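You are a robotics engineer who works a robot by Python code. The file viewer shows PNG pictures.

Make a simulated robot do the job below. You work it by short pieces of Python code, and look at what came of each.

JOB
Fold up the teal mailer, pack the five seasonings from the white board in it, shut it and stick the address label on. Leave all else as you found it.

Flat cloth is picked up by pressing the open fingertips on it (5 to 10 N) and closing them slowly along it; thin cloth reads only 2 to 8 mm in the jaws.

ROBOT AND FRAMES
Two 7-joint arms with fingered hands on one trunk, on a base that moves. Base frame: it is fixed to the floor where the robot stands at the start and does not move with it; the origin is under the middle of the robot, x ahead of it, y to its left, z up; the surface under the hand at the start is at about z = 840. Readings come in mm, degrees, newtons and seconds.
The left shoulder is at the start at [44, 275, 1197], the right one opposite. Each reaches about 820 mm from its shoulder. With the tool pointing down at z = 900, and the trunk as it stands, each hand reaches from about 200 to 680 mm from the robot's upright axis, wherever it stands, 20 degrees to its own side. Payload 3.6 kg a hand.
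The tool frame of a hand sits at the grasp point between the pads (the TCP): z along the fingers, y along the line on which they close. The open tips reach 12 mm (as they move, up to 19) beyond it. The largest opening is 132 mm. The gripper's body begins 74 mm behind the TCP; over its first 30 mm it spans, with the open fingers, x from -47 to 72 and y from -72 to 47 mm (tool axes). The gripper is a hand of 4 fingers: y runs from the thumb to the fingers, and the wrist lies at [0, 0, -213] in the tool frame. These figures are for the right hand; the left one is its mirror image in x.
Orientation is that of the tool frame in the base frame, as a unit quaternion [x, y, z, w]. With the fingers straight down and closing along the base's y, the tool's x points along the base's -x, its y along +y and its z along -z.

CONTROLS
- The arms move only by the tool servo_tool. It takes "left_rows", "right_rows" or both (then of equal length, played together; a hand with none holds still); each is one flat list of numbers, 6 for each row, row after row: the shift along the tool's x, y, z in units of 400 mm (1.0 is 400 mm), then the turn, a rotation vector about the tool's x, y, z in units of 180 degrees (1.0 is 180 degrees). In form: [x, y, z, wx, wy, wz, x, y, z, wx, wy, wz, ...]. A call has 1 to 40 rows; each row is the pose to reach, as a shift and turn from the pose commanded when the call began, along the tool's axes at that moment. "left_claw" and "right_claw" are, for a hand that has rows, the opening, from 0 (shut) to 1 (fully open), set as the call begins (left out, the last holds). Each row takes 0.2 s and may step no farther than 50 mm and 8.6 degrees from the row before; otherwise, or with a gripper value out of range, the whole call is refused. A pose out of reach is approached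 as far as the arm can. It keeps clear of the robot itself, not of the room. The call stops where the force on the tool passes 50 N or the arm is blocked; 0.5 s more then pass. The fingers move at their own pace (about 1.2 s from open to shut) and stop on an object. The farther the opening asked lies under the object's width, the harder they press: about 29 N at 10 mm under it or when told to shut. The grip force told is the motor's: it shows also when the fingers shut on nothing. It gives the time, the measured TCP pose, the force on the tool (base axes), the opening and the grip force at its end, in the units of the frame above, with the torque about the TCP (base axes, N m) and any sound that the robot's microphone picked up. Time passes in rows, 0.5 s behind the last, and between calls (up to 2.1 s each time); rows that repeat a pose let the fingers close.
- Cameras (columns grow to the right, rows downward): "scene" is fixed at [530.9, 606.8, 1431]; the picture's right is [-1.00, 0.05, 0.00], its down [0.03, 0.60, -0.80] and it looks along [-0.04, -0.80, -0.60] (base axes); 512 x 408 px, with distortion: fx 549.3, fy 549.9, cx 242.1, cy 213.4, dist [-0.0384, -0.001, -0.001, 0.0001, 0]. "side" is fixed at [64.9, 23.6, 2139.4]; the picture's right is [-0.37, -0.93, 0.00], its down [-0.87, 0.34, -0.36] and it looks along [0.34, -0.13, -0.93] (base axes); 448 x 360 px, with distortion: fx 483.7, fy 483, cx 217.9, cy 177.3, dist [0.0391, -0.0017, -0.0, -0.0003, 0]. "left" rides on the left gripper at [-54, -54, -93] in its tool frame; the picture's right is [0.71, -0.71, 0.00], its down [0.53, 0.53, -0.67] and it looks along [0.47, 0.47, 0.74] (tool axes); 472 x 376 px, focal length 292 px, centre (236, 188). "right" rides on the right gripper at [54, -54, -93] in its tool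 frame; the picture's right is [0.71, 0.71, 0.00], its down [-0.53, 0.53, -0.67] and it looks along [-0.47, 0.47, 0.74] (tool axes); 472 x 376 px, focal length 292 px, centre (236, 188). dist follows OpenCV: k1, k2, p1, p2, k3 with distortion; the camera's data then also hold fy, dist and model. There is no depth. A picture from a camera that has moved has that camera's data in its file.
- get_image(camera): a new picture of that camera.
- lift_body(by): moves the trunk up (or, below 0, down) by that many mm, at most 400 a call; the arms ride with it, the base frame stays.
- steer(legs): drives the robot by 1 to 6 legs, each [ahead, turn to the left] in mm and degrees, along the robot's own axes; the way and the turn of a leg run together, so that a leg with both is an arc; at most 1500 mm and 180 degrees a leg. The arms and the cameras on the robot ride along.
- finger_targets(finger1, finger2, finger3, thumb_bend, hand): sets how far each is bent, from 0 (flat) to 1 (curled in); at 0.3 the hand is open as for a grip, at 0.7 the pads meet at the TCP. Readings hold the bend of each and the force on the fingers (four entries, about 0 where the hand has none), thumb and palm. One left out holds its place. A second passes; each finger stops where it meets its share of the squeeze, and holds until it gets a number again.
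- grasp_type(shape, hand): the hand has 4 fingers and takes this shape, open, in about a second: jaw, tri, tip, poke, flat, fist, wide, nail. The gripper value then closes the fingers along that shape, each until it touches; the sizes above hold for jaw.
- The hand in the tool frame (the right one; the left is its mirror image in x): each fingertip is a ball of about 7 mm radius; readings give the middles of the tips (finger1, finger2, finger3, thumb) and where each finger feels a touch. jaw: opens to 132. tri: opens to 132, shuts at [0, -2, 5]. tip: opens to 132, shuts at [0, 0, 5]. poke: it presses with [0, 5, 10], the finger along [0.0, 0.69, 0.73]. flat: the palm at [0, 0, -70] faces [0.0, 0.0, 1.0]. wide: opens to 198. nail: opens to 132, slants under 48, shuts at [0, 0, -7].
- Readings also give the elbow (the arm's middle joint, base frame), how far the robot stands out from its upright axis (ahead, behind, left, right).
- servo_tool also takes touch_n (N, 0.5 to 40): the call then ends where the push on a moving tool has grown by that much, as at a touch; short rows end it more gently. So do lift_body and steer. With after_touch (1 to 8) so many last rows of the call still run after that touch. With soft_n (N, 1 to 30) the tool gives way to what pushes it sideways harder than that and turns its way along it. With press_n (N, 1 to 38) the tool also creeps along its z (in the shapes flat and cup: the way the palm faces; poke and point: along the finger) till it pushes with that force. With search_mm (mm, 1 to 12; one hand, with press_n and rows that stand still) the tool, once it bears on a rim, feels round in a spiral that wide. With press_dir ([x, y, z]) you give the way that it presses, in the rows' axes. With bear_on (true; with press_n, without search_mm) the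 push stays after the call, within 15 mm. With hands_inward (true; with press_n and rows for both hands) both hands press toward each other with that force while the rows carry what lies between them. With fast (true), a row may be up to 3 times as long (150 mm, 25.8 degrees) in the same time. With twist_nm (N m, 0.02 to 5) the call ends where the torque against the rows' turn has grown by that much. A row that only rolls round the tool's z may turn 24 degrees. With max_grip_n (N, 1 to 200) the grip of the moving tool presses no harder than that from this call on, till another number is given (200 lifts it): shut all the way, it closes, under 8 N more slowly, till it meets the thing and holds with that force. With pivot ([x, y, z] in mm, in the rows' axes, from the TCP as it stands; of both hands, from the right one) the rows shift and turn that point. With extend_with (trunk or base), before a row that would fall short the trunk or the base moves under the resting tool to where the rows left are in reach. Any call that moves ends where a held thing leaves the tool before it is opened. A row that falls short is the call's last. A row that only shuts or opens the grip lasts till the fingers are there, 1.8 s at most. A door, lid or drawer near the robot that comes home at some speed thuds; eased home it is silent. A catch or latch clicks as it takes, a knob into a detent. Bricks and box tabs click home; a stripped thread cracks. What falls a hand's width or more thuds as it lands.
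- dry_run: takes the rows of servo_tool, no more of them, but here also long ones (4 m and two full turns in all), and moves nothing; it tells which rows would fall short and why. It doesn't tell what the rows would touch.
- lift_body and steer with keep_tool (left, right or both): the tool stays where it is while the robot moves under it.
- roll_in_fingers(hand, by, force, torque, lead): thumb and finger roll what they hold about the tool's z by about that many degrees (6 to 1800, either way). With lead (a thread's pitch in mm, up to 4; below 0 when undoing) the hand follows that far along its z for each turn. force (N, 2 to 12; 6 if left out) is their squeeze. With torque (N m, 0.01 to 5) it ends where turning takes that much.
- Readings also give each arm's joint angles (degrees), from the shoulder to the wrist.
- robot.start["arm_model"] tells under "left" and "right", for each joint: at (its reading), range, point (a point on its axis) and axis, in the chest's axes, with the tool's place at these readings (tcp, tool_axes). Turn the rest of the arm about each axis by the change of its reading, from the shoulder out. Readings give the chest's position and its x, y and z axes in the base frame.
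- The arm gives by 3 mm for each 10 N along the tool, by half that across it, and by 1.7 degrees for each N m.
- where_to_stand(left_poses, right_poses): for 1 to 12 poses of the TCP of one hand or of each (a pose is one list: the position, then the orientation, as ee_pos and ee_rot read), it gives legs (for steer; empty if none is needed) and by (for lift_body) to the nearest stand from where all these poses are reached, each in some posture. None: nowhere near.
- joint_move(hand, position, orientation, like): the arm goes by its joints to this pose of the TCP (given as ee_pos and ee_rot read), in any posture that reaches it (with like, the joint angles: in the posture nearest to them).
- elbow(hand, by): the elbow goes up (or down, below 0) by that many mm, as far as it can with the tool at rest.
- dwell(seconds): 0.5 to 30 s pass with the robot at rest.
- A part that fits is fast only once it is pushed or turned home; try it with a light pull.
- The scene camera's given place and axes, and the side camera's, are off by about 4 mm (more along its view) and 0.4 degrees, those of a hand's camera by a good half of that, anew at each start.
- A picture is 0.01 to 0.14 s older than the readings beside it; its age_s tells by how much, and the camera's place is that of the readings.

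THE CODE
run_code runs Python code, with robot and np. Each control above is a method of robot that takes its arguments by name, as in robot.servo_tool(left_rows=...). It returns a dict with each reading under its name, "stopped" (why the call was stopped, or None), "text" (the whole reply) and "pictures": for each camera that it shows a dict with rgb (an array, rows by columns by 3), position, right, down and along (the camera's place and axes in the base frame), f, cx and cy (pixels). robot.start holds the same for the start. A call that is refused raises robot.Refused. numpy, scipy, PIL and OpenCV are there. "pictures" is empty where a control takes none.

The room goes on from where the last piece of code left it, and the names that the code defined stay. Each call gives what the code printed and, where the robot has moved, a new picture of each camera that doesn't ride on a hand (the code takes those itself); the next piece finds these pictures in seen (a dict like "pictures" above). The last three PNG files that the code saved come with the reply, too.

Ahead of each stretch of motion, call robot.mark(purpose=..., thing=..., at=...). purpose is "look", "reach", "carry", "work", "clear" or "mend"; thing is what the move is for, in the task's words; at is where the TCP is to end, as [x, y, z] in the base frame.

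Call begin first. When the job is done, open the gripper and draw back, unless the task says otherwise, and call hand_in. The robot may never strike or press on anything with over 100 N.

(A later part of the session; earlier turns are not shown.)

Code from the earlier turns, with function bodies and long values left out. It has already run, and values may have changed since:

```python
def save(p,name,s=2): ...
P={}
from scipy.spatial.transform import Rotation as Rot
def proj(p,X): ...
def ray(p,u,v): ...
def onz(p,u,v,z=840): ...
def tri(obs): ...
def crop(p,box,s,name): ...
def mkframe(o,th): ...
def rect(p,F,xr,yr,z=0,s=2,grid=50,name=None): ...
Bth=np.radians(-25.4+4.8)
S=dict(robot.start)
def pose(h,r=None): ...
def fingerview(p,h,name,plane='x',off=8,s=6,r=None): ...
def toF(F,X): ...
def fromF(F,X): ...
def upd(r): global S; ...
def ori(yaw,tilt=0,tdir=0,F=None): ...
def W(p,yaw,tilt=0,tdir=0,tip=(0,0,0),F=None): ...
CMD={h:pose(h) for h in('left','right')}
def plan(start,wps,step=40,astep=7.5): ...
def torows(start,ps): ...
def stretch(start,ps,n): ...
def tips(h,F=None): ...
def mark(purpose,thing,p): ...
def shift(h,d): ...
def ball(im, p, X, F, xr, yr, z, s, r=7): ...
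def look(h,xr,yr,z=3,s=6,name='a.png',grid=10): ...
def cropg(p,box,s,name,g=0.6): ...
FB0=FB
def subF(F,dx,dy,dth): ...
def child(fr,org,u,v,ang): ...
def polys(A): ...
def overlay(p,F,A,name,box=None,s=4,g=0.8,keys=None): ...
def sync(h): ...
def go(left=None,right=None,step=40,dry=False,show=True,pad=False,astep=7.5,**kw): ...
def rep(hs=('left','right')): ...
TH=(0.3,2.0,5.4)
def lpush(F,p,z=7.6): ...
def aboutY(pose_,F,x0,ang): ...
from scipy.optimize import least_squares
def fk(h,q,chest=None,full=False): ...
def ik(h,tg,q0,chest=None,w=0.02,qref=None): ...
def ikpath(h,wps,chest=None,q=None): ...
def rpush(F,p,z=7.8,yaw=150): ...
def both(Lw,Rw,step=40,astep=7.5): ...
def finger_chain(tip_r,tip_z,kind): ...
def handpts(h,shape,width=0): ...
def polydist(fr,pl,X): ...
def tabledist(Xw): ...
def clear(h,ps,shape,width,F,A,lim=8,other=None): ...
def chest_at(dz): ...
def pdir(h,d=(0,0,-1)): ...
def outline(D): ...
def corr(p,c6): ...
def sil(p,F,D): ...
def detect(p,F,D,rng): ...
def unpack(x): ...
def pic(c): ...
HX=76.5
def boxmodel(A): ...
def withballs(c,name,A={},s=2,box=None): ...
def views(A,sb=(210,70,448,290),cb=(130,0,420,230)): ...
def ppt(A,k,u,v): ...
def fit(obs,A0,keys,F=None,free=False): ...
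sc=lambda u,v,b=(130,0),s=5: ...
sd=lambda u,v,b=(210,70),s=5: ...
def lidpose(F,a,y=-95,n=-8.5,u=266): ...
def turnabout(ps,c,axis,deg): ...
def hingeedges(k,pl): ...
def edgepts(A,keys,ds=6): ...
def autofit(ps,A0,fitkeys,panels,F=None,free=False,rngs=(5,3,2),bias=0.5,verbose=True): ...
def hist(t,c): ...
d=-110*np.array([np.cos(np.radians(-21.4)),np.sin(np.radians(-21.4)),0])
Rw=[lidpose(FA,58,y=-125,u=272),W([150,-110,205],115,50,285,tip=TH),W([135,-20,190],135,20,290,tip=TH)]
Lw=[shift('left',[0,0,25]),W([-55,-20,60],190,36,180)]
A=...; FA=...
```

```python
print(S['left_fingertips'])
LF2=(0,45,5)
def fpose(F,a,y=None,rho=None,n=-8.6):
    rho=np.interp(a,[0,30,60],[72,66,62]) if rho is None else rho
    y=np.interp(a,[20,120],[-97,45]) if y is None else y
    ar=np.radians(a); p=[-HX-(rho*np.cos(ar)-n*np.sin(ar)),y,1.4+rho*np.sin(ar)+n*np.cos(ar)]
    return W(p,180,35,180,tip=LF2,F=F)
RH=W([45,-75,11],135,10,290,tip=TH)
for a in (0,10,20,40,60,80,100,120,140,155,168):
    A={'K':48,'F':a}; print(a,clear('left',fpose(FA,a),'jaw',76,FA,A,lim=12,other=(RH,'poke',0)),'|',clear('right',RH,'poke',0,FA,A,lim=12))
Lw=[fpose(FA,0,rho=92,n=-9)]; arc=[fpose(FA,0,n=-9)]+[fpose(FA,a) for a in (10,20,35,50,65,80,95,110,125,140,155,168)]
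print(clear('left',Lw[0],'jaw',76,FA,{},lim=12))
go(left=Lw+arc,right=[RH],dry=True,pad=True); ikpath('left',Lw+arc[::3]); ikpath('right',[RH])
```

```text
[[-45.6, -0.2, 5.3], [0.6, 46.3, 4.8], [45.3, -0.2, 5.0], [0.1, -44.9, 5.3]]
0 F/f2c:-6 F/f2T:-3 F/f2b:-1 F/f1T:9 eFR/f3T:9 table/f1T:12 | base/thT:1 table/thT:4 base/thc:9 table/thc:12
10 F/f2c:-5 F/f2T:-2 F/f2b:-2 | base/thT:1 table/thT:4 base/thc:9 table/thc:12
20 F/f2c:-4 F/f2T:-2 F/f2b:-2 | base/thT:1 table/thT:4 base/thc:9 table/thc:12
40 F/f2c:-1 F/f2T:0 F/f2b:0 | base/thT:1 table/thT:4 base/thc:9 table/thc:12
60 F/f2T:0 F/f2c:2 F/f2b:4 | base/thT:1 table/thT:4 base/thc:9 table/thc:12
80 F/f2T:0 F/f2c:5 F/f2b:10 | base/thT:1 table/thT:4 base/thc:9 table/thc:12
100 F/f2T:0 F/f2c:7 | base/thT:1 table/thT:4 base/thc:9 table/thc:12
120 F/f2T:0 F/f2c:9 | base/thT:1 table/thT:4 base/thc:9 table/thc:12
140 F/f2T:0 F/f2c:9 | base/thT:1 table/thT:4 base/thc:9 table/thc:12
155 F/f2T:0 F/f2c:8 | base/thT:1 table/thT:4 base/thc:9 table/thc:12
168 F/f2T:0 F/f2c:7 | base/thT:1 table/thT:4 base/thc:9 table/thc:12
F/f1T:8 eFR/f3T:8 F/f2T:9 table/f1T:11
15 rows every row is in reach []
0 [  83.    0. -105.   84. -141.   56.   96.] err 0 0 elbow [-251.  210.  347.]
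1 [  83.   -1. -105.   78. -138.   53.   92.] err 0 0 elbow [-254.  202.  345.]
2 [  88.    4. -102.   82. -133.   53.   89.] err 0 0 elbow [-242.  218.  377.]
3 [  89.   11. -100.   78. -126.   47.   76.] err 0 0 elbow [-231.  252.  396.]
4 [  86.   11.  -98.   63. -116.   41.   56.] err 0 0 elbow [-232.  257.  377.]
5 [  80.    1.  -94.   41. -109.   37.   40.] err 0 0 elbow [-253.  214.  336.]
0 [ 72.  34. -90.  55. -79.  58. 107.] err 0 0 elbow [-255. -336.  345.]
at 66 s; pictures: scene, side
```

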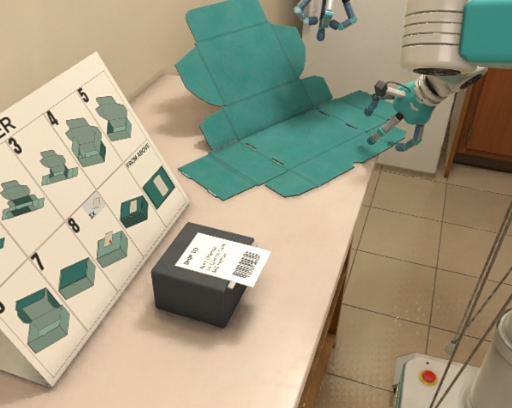

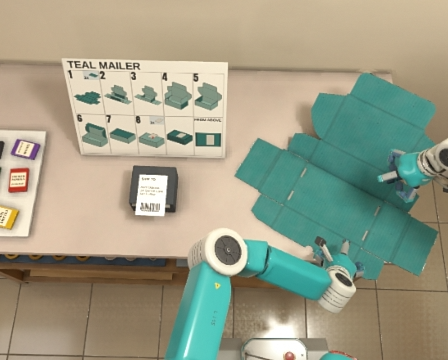

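```python
def fpose(F,a,y=None,rho=None,n=-8.6):
    rho=np.interp(a,[0,10,20,40,65],[76,74,72,67,62]) if rho is None else rho
    y=np.interp(a,[35,125],[-97,45]) if y is None else y
    ar=np.radians(a); p=[-HX-(rho*np.cos(ar)-n*np.sin(ar)),y,1.4+rho*np.sin(ar)+n*np.cos(ar)]
    return W(p,180,35,180,tip=LF2,F=F)
mark('reach','base and front wall of the mailer',RH[0])
RH1=W([45,-75,14],135,10,290,tip=TH)
r=go(left=[fpose(FA,0,rho=96,n=8),fpose(FA,0,rho=92,n=-9)],right=[W([45,-75,40],135,11,290,tip=TH),RH1+(14,)],step=45)
mark('work','hold the base of the mailer down',RH[0])
r=go(right=[CMD['right']]*3,press_n=14,press_dir=pdir('right'),bear_on=True)
arc=[fpose(FA,0,n=-9)+(10,)]+[fpose(FA,a)+(14,) for a in (10,20,35)]+[fpose(FA,a)+(25,) for a in (50,65,80,95)]
mark('work','fold the front wall of the mailer',arc[-1][0])
r=go(left=arc); rep(['right'])
A={'K':48,'F':95};views(A)
```

```text
t 68.5 stopped None
left tcpB [-133.2  -95.    21. ] F_B [ 0.8  0.  -0.8] w 76.8 ff [0.1, 0.1, 0.1, 0.0, 0.0, 0.0] err [ 1.3  2.  -1.3] roterr [ 0.2  0.1 -0. ]
   tips [[-130.0, -49.4, 16.9], [-168.5, -95.5, -9.4], [-130.2, -140.3, 16.9], [-93.4, -95.2, 42.3]] q [83.1, 0.7, -104.4, 84.3, -141.1, 56.9, 95.3]
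right tcpB [ 47.1 -76.   18.5] F_B [-0.1 -0.6  0.6] w 0.0 ff [0.1, 0.0, 0.1, 0.1, 0.0, 0.0] err [ 0.2  1.1 -0.5] roterr [0.1 0.1 0.1]
   tips [[35.4, -93.5, 43.5], [35.6, -67.0, 47.8], [62.2, -67.2, 46.3], [46.7, -74.6, 13.6]] q [75.4, 35.0, -96.6, 57.1, -73.1, 55.2, 106.6]
t 69.6 stopped None
right tcpB [ 50.4 -77.1  13. ] F_B [ 2.  -3.2 12.1] w 0.0 ff [0.0, 0.0, 0.0, 0.1, 11.9, 0.0] err [ 0.4 -0.8  3.7] roterr [0. 0. 0.]
   tips [[38.5, -94.7, 37.9], [38.7, -68.3, 42.3], [65.3, -68.5, 40.9], [46.7, -73.6, 11.5]] q [74.7, 34.5, -96.5, 55.5, -73.1, 54.9, 105.6]
  >> right_touch: [-, -, -, [4.1, 5.2, 9.4]]
t 72.9 stopped None
left tcpB [-48.3  -3.7  92.9] F_B [-8.   0.7 -0.4] w 76.8 ff [0.0, 7.2, 0.0, 0.1, 0.1, 0.0] err [-2.7 -1.4 -0.9] roterr [0.1 0.3 0.1]
   tips [[-45.2, 41.9, 88.7], [-82.7, -3.9, 61.8], [-45.3, -49.0, 88.8], [-8.4, -3.8, 114.1]] q [89.7, 10.6, -100.2, 74.7, -122.7, 45.7, 72.4]
  >> left_touch: [-, [1.0, 52.4, -36.9], -, -]
t 72.9 stopped None
right tcpB [ 53.9 -72.3  29.5] F_B [ 9.8  5.3 17.1] w 0.0 ff [0.0, 0.0, 0.1, 0.1, 18.9, 0.1] err [ 3.9  4.1 20.2] roterr [ 0.4 -0.7 -0.2]
   tips [[41.7, -90.0, 54.1], [41.9, -63.6, 58.7], [68.6, -63.9, 57.6], [56.1, -74.0, 22.3]] q [76.2, 35.5, -96.3, 57.2, -73.4, 55.0, 106.8]
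  >> right_touch: [-, -, -, [4.5, -4.2, 15.2]]
at 73 s; pictures: scene, side, a.png, b.png
```

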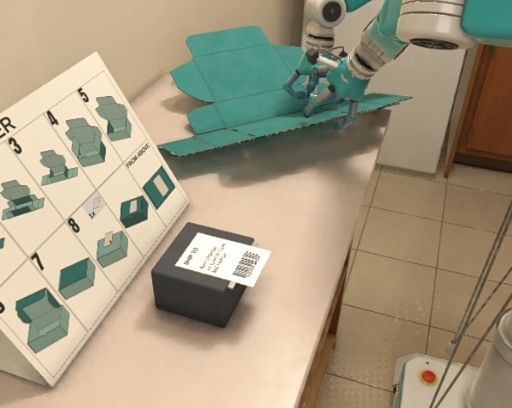

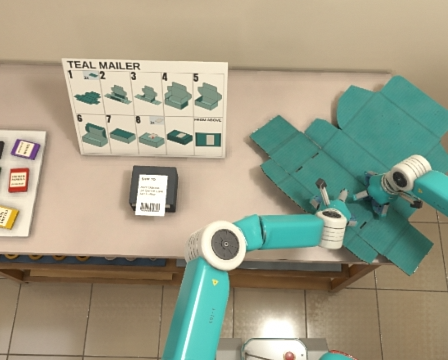

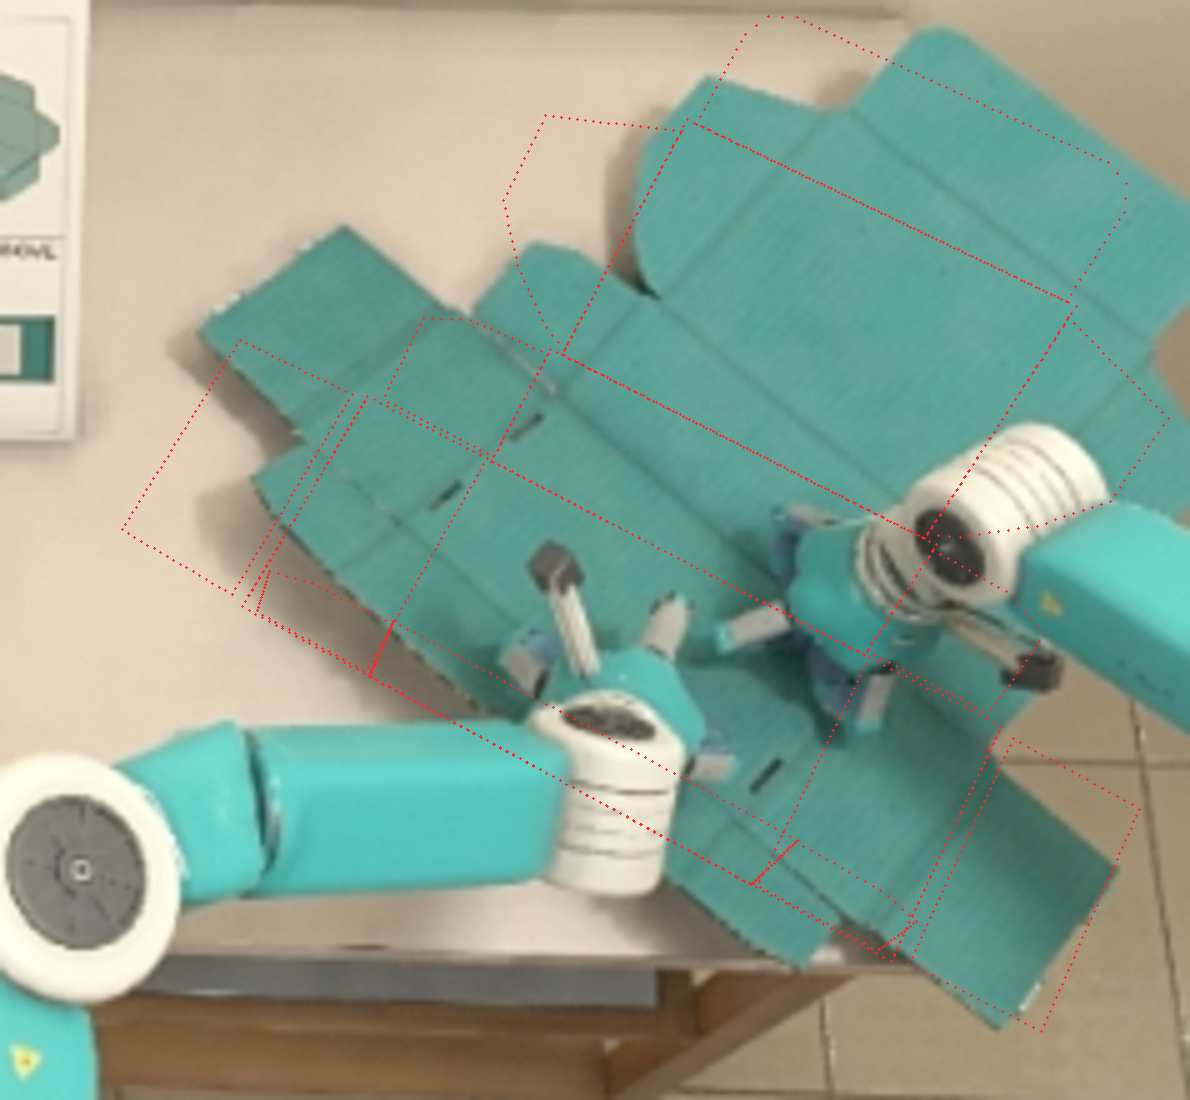

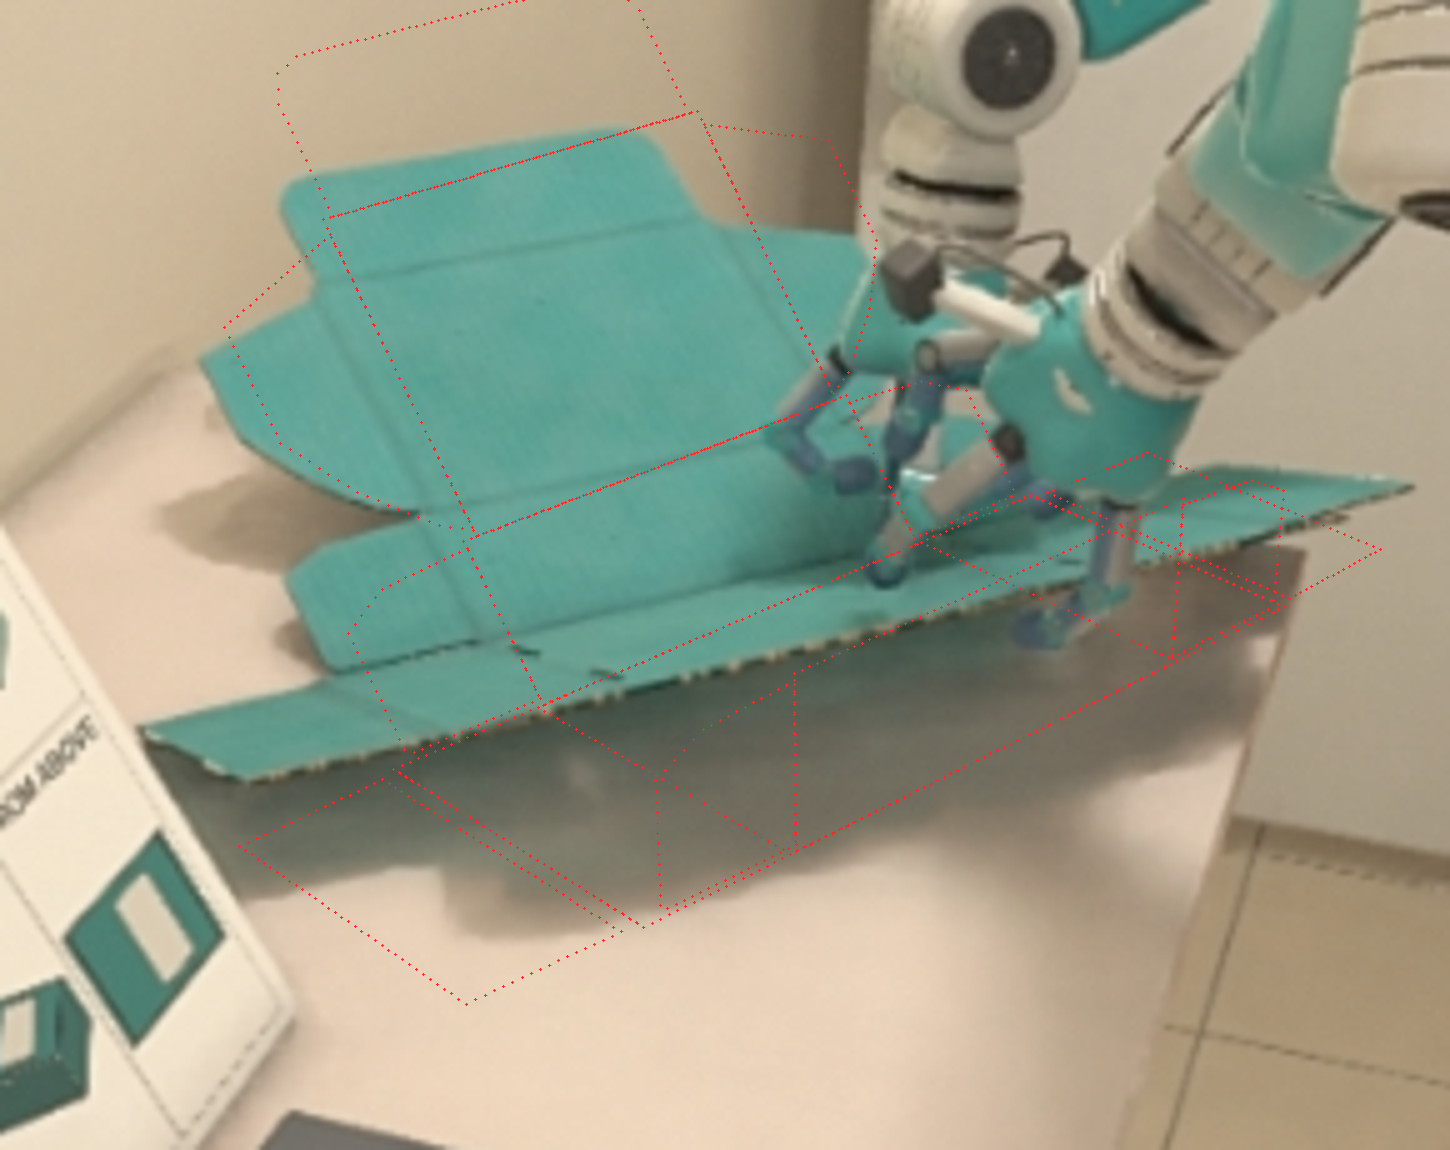

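```python
pS,pD=P['scene'],P['side']
obs=[(pD,'iL',74,70.5,sd(345,225)),(pD,'iL',74,-70.5,sd(198,331)),(pD,'iR',74,70.5,sd(1118,870)),(pD,'iR',74,-70.5,sd(998,1028)),(pD,'dL',68.5,118,sd(708,75)),(pD,'eKL',72.5,59,sd(530,243)),(pD,'eFL',72.5,59,sd(270,515)),(pD,'eFR',72.5,59,sd(803,967)),
(pS,'dL',68.5,118,sc(200,361)),(pS,'eKL',72.5,59,sc(286,578)),(pS,'iL',74,70.5,sc(140,727)),(pS,'iR',74,-70.5,sc(1413,487)),(pS,'iR',74,70.5,sc(1215,465))]
def F6(F,x):
    R=F[1]@Rot.from_euler('ZYX',x[3:6],degrees=True).as_matrix(); return fromF(F,x[:3]),R
def res(x):
    G=F6(FA,x); A={'K':x[6],'F':x[7]}
    return np.concatenate([proj(p,fromF(G,ppt(A,k,u,v)))-px for p,k,u,v,px in obs])
s=least_squares(res,[20,0,30,-13,22,0,48,15],loss='soft_l1'); print(s.x,s.fun)
G=F6(FA,s.x); A={'K':s.x[6],'F':s.x[7]}
print('back crease',[toF(FB0,fromF(G,[HX,y,0])) for y in(120,-120)])
print('left f2 in box',toF(G,fromF(FA,tips('left')[1])),'right thumb',toF(G,fromF(FA,tips('right')[3])))
overlay(pD,G,A,'a.png',(210,50,448,290),5);overlay(pS,G,A,'b.png',(130,0,420,230),5)
overlay(pic('left'),G,A,'c.png',None,2)
```

```text
[ 34.1   6.4  28.  -14.3  19.1  -0.2  41.5   9.2] [ 0.2  0.2  0.2  0.5  0.3  0.1  0.7  0.5 -0.3 -0.2  0.6 -0.3 -3.7 -6.4  0.2  1.  -0.6 -0.  -0.4  0.1 -0.1  0.1  0.  -0.   0.2  0.4]
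back crease [array([154.1, -66.5,   2.6]), array([ -17.6, -234.2,    3.5])]
left f2 in box [-115.5  -38.9   -4.4] right thumb [ 40.9 -72.5   7.7]
at 73 s; pictures: a.png, b.png, c.png
```

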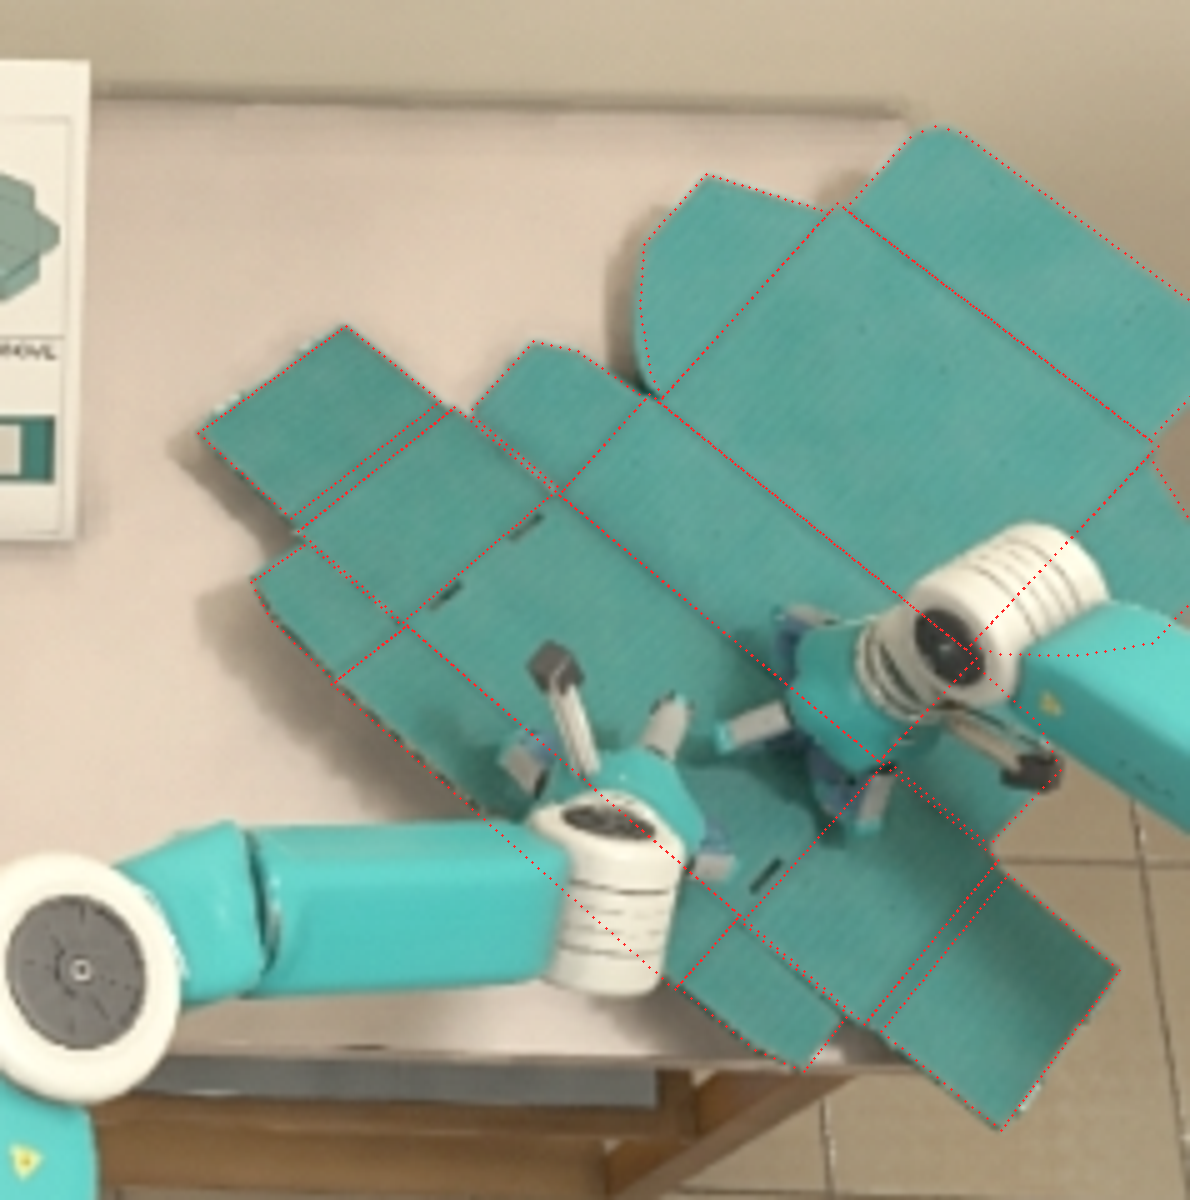

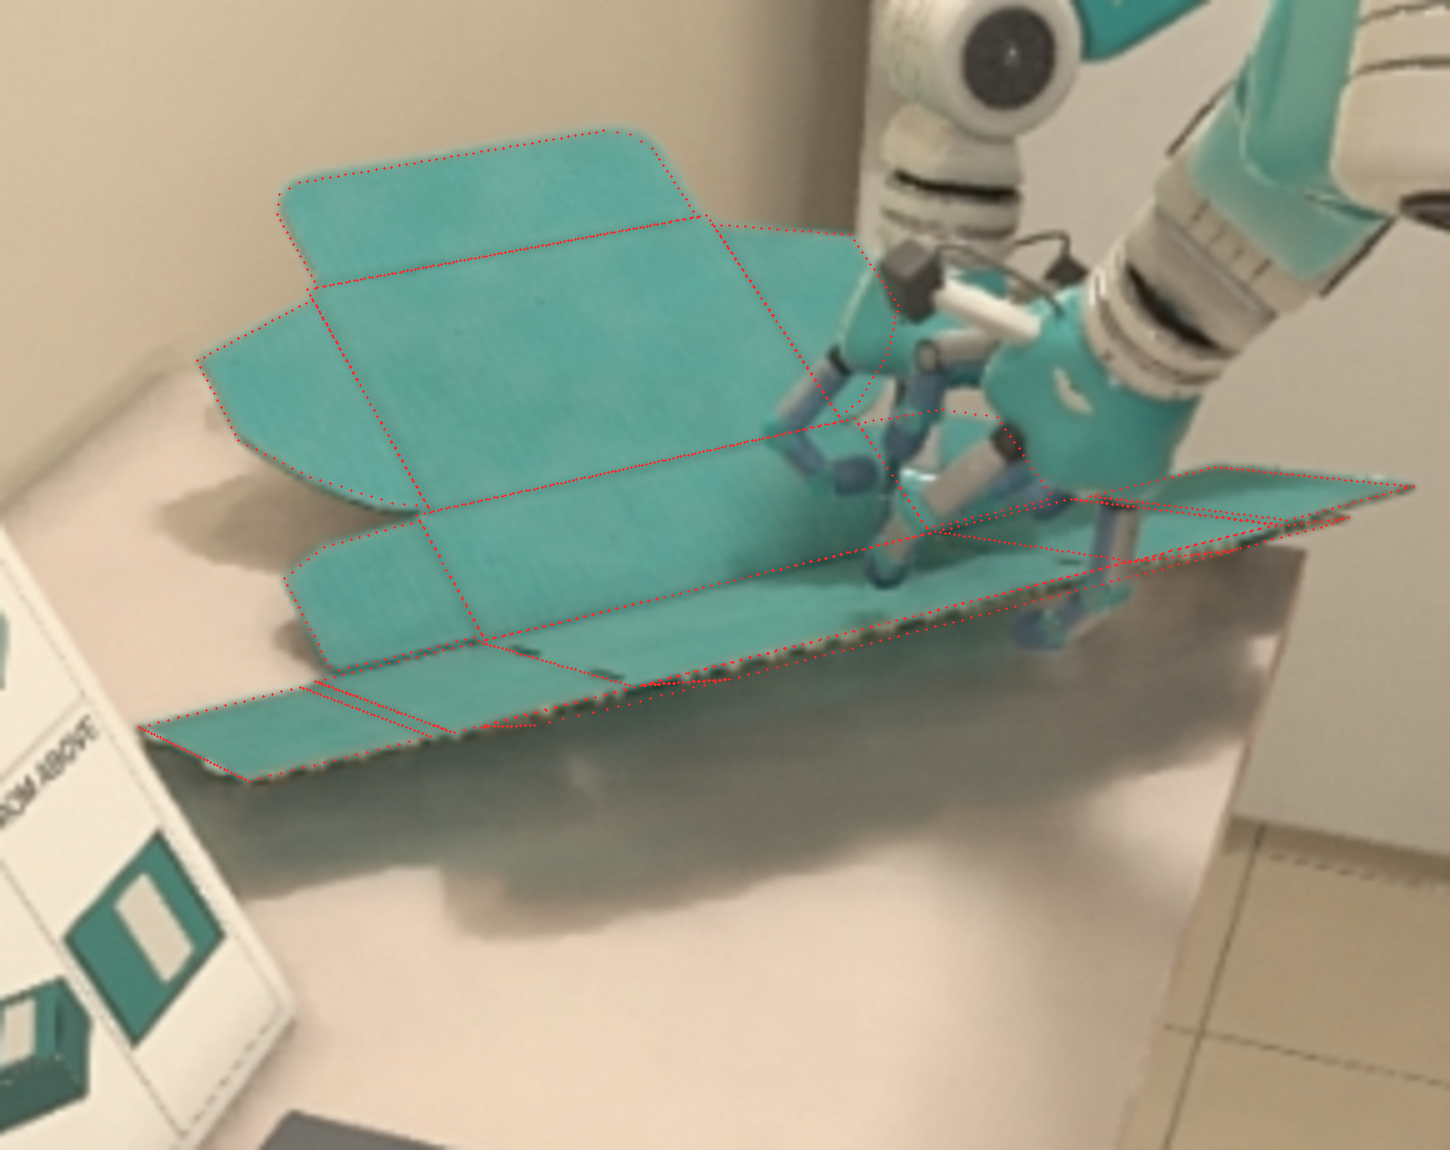

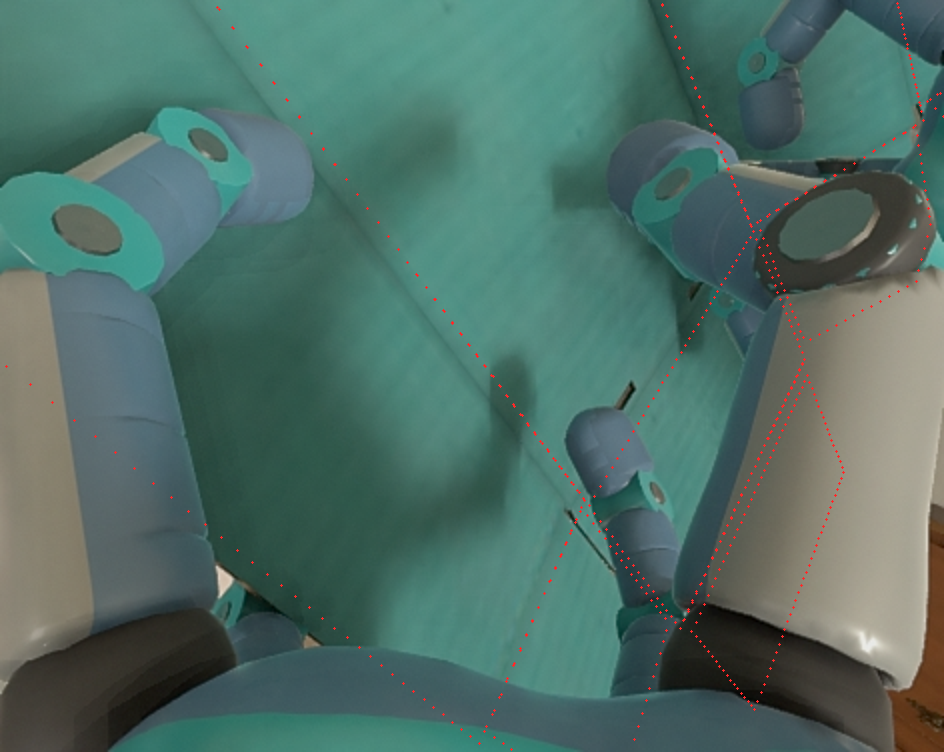

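```python
a_,b_=fromF(G,[HX,120,0]),fromF(G,[HX,-120,0]); yd=(a_-b_)[:2]; th_=np.arctan2(yd[1],yd[0])-np.pi/2
c_=(a_+b_)/2; G0=mkframe([c_[0]-HX*np.cos(th_),c_[1]-HX*np.sin(th_),840],th_); FB=G0
print(toF(FB0,G0[0]),np.degrees(th_-Bth)); rep()
def tilted(p,x,z,y):
    pr=np.radians(p); d=HX-x; return [HX-d*np.cos(pr)+z*np.sin(pr),y,d*np.sin(pr)+z*np.cos(pr)]
sync('left')
Lw=[W(tilted(16,-130,-2,-39),190,35,190,tip=LF2),W(tilted(10,-141,2,-39),185,35,185,tip=LF2),W(tilted(4,-144,5,-39),180,35,180,tip=LF2),W([-144,-39,12],180,35,180,tip=LF2)]
for w_ in Lw: print(toF(FB,w_[0]+w_[1]@LF2))
mark('mend','set the base of the mailer down again',Lw[-1][0])
r=go(left=Lw,step=14); rep(['right'])
A={'K':48,'F':18};views(A,sb=(210,50,448,290))
```

```text
[ 14.8 -95.7   0. ] -45.66503063648033
t 72.9 stopped None
left tcpB [-73.2 -30.   92.9] F_B [-7.9 -1.3 -0.4] w 76.8 ff [0.0, 7.2, 0.0, 0.1, 0.1, 0.0] err [-2.3 -2.  -0.9] roterr [0.  0.3 0.1]
   tips [[-81.4, 15.0, 88.7], [-106.4, -38.7, 61.8], [-59.0, -73.2, 88.8], [-34.5, -20.3, 114.1]] q [89.7, 10.6, -100.2, 74.7, -122.7, 45.7, 72.4]
right tcpB [ 42.8 -71.3  29.5] F_B [ 8.2  7.5 17.1] w 0.0 ff [0.0, 0.0, 0.1, 0.1, 18.9, 0.1] err [ 2.8  4.9 20.2] roterr [ 0.6 -0.6 -0.2]
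   tips [[35.4, -91.5, 54.1], [29.1, -65.8, 58.7], [55.0, -59.6, 57.6], [45.4, -72.4, 22.3]] q [76.2, 35.5, -96.3, 57.2, -73.4, 55.0, 106.8]
  >> left_touch: [-, [1.0, 52.4, -36.9], -, -]
  >> right_touch: [-, -, -, [4.5, -4.2, 15.2]]
[-122.6  -39.    55. ]
[-137.3  -39.    39.7]
[-143.1  -39.    20.4]
[-144.  -39.   12.]
t 75.0 stopped None
left tcpB [-109.7  -36.6   41.3] F_B [-1.6  0.6 -2. ] w 76.8 ff [0.1, 1.8, 0.0, 0.1, 0.0, 0.0] err [ 0.3  2.4 -0.6] roterr [ 0.2 -0.6 -0.2]
   tips [[-106.3, 9.0, 37.3], [-144.4, -36.3, 10.6], [-106.7, -81.9, 37.2], [-70.1, -36.8, 63.1]] q [84.1, 15.1, -105.1, 80.8, -131.7, 34.8, 67.1]
  >> left_touch: [-, [-0.2, 49.5, -15.7], -, -]
t 75.0 stopped None
right tcpB [ 41.8 -76.5  17.6] F_B [ 5.1 -0.2 12.8] w 0.0 ff [0.1, 0.0, 0.0, 0.0, 12.5, 0.0] err [ 1.8 -0.3  8.3] roterr [-0.2 -0.2 -0. ]
   tips [[34.6, -96.4, 42.5], [28.3, -70.7, 46.9], [54.1, -64.4, 45.5], [40.5, -75.5, 12.5]] q [75.0, 34.7, -96.5, 56.0, -73.3, 54.9, 106.1]
  >> right_touch: [-, -, -, [4.5, 1.8, 11.9]]
at 75 s; pictures: scene, side, a.png, b.png
```

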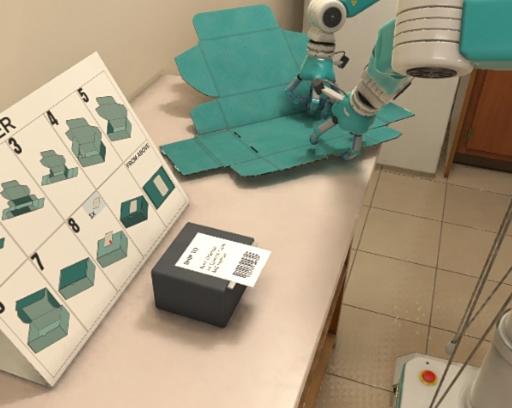

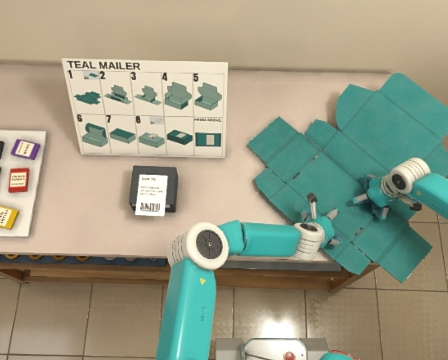

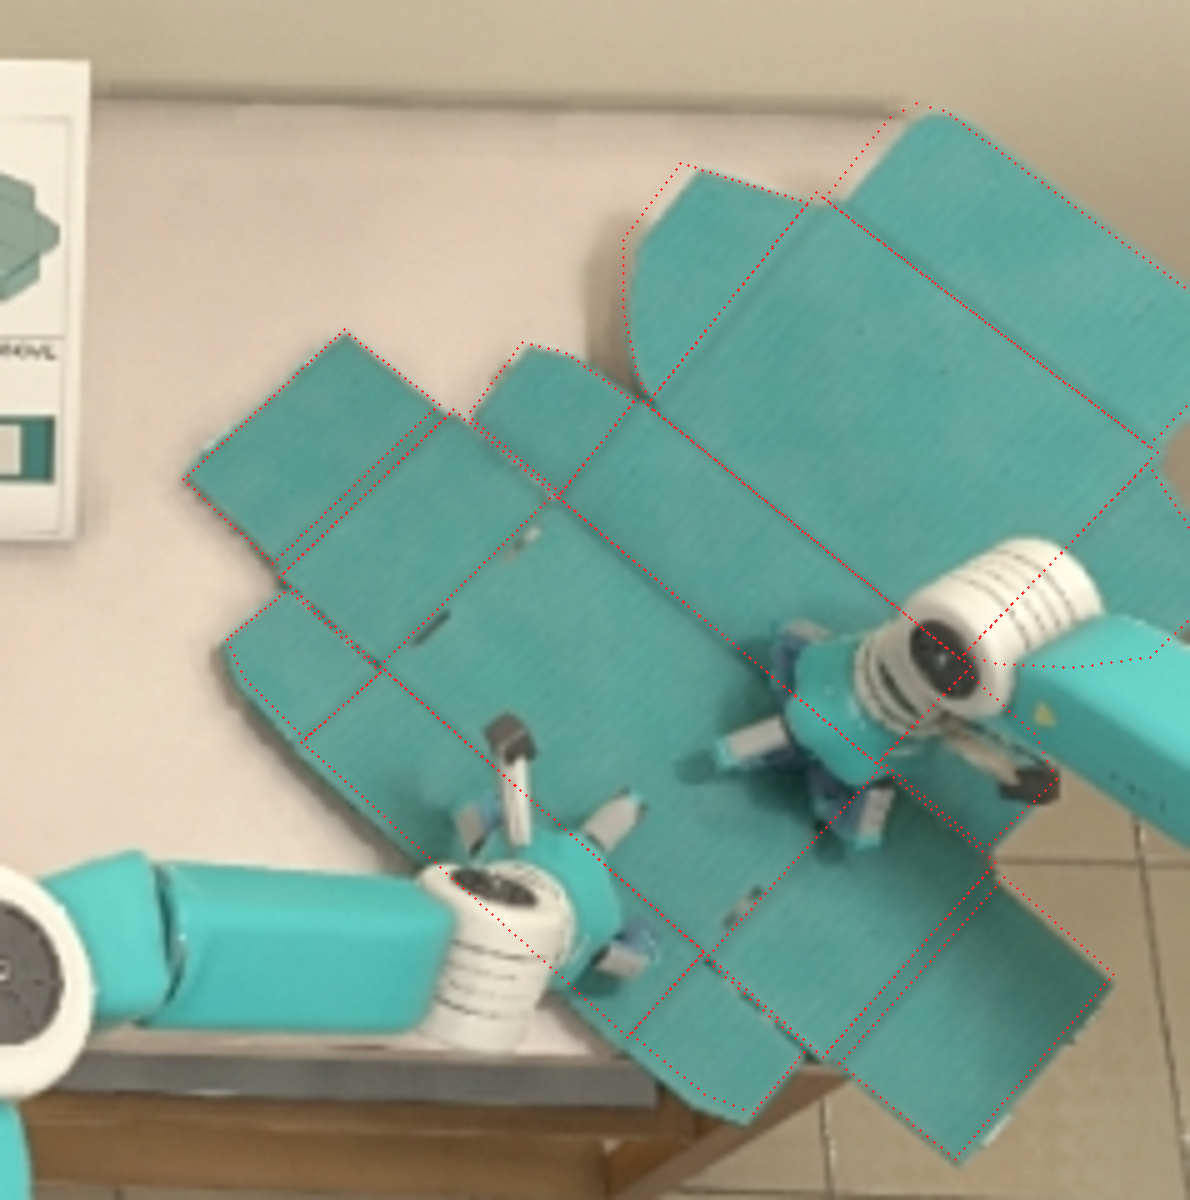

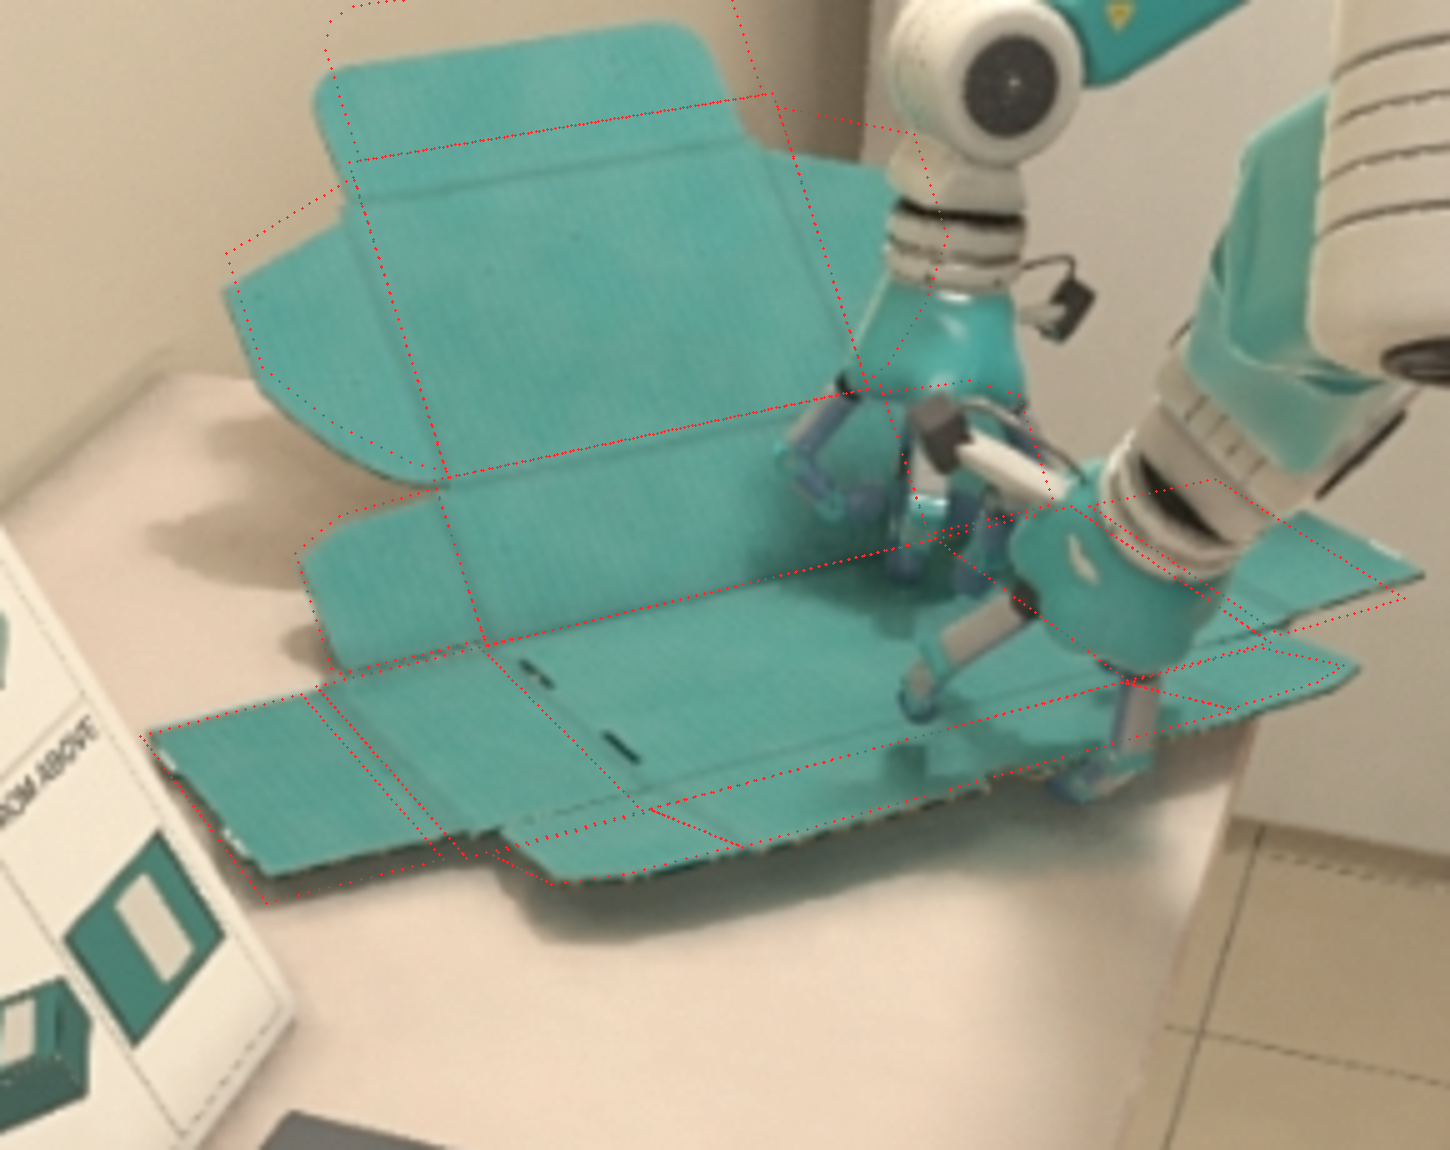

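```python
def fpose(F,a,y=None,rho=None,n=-8.6):
    rho=np.interp(a,[0,10,20,40,65],[76,74,70,66,62]) if rho is None else rho
    y=np.interp(a,[25,85],[-38,20]) if y is None else y
    ar=np.radians(a); p=[-HX-(rho*np.cos(ar)-n*np.sin(ar)),y,1.4+rho*np.sin(ar)+n*np.cos(ar)]
    return W(p,180,35,180,tip=LF2,F=F)
RH=W([-12,-78,10],140,22,295,tip=TH)
for a in (20,40,60,80,100,115,125):
    A={'K':48,'F':a}; print(a,clear('left',fpose(G0,a),'jaw',76,G0,A,lim=14,other=(RH,'poke',0)),'|',clear('right',RH,'poke',0,G0,A,lim=9))
sync('right')
mark('mend','hold the base of the mailer down',RH[0])
r=go(right=[W([38,-76,15],135,12,295,tip=TH),W([-12,-78,19],140,22,295,tip=TH),W([-12,-78,12],140,22,295,tip=TH)],step=18)
r=go(right=[CMD['right']]*4,press_n=20,press_dir=pdir('right'),bear_on=True); rep(['left'])
A,G1=autofit([pic('side'),pic('scene')],{'K':48,'F':18},['K','F'],['eKL','eKR','dL','dR','tuck','iL','iR','F','eFL','eFR'],free=True,rngs=(8,5,3,2)); FB=G1
views(A,sb=(210,50,448,290))
```

```text
20 F/f2c:-3 F/f2T:-2 F/f2b:0 table/f2T:10 | base/thT:0 table/thT:3 base/thc:6 table/thc:9
40 F/f2c:-1 F/f2T:0 F/f2b:1 | base/thT:0 table/thT:3 base/thc:6 table/thc:9
60 F/f2T:0 F/f2c:2 F/f2b:5 | base/thT:0 table/thT:3 base/thc:6 table/thc:9
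80 F/f2T:0 F/f2c:5 F/f2b:10 | base/thT:0 table/thT:3 base/thc:6 table/thc:9
100 F/f2T:0 F/f2c:7 F/f2b:14 | base/thT:0 table/thT:3 base/thc:6 table/thc:9
115 F/f2T:0 F/f2c:8 | F/f2a:-7 F/f2b:-5 base/thT:0 table/thT:3 base/thc:6 eFR/f1a:6 table/thc:9
125 F/f2T:0 F/f2c:9 | F/f2b:-7 eFR/f1a:-5 base/thT:0 eFR/f1b:1 table/thT:3 F/f2c:5 F/f2a:6
t 76.6 stopped None
right tcpB [-12.  -80.1  18.6] F_B [2.8 0.1 6. ] w 0.0 ff [0.1, 0.1, 0.0, 0.0, 6.2, 0.0] err [-2.6  0.7  2.2] roterr [-0.1  0.2 -0.1]
   tips [[-20.1, -102.9, 40.6], [-21.5, -77.8, 49.9], [4.8, -75.2, 46.3], [-14.2, -76.6, 15.3]] q [72.8, 43.7, -97.0, 76.7, -77.7, 39.0, 124.8]
  >> right_touch: [-, -, -, [4.3, 2.6, 11.2]]
t 77.9 stopped None
right tcpB [ -8.4 -81.2   9.9] F_B [ 4.5 -2.1 14.5] w 0.0 ff [0.0, 0.0, 0.1, 0.0, 14.1, 0.0] err [ 1.  -1.1  4.2] roterr [0. 0. 0.]
   tips [[-16.5, -104.1, 31.8], [-17.9, -79.0, 41.2], [8.4, -76.5, 37.7], [-13.3, -77.1, 10.4]] q [71.7, 43.0, -96.7, 75.2, -77.5, 38.5, 123.5]
  >> right_touch: [-, -, -, [3.9, 6.8, 9.2]]
t 77.9 stopped None
left tcpB [-109.6  -36.5   40.9] F_B [-1.8  1.2 -3.7] w 77.0 ff [0.0, 3.8, 0.0, 0.0, 0.0, 0.1] err [ 0.4  2.5 -1. ] roterr [ 0.2 -0.8 -0.3]
   tips [[-106.1, 9.1, 36.9], [-144.2, -36.2, 10.1], [-106.7, -81.8, 36.8], [-70.1, -36.9, 62.9]] q [84.0, 15.1, -105.0, 80.8, -132.1, 34.7, 67.2]
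  >> left_touch: [-, [-0.5, 50.8, -13.1], -, -]
{'K': 42.1, 'F': -1.5} [-5.4 -0.7 -0.8] [187, 152] rms 0.39
at 78 s; pictures: scene, side, a.png, b.png
```

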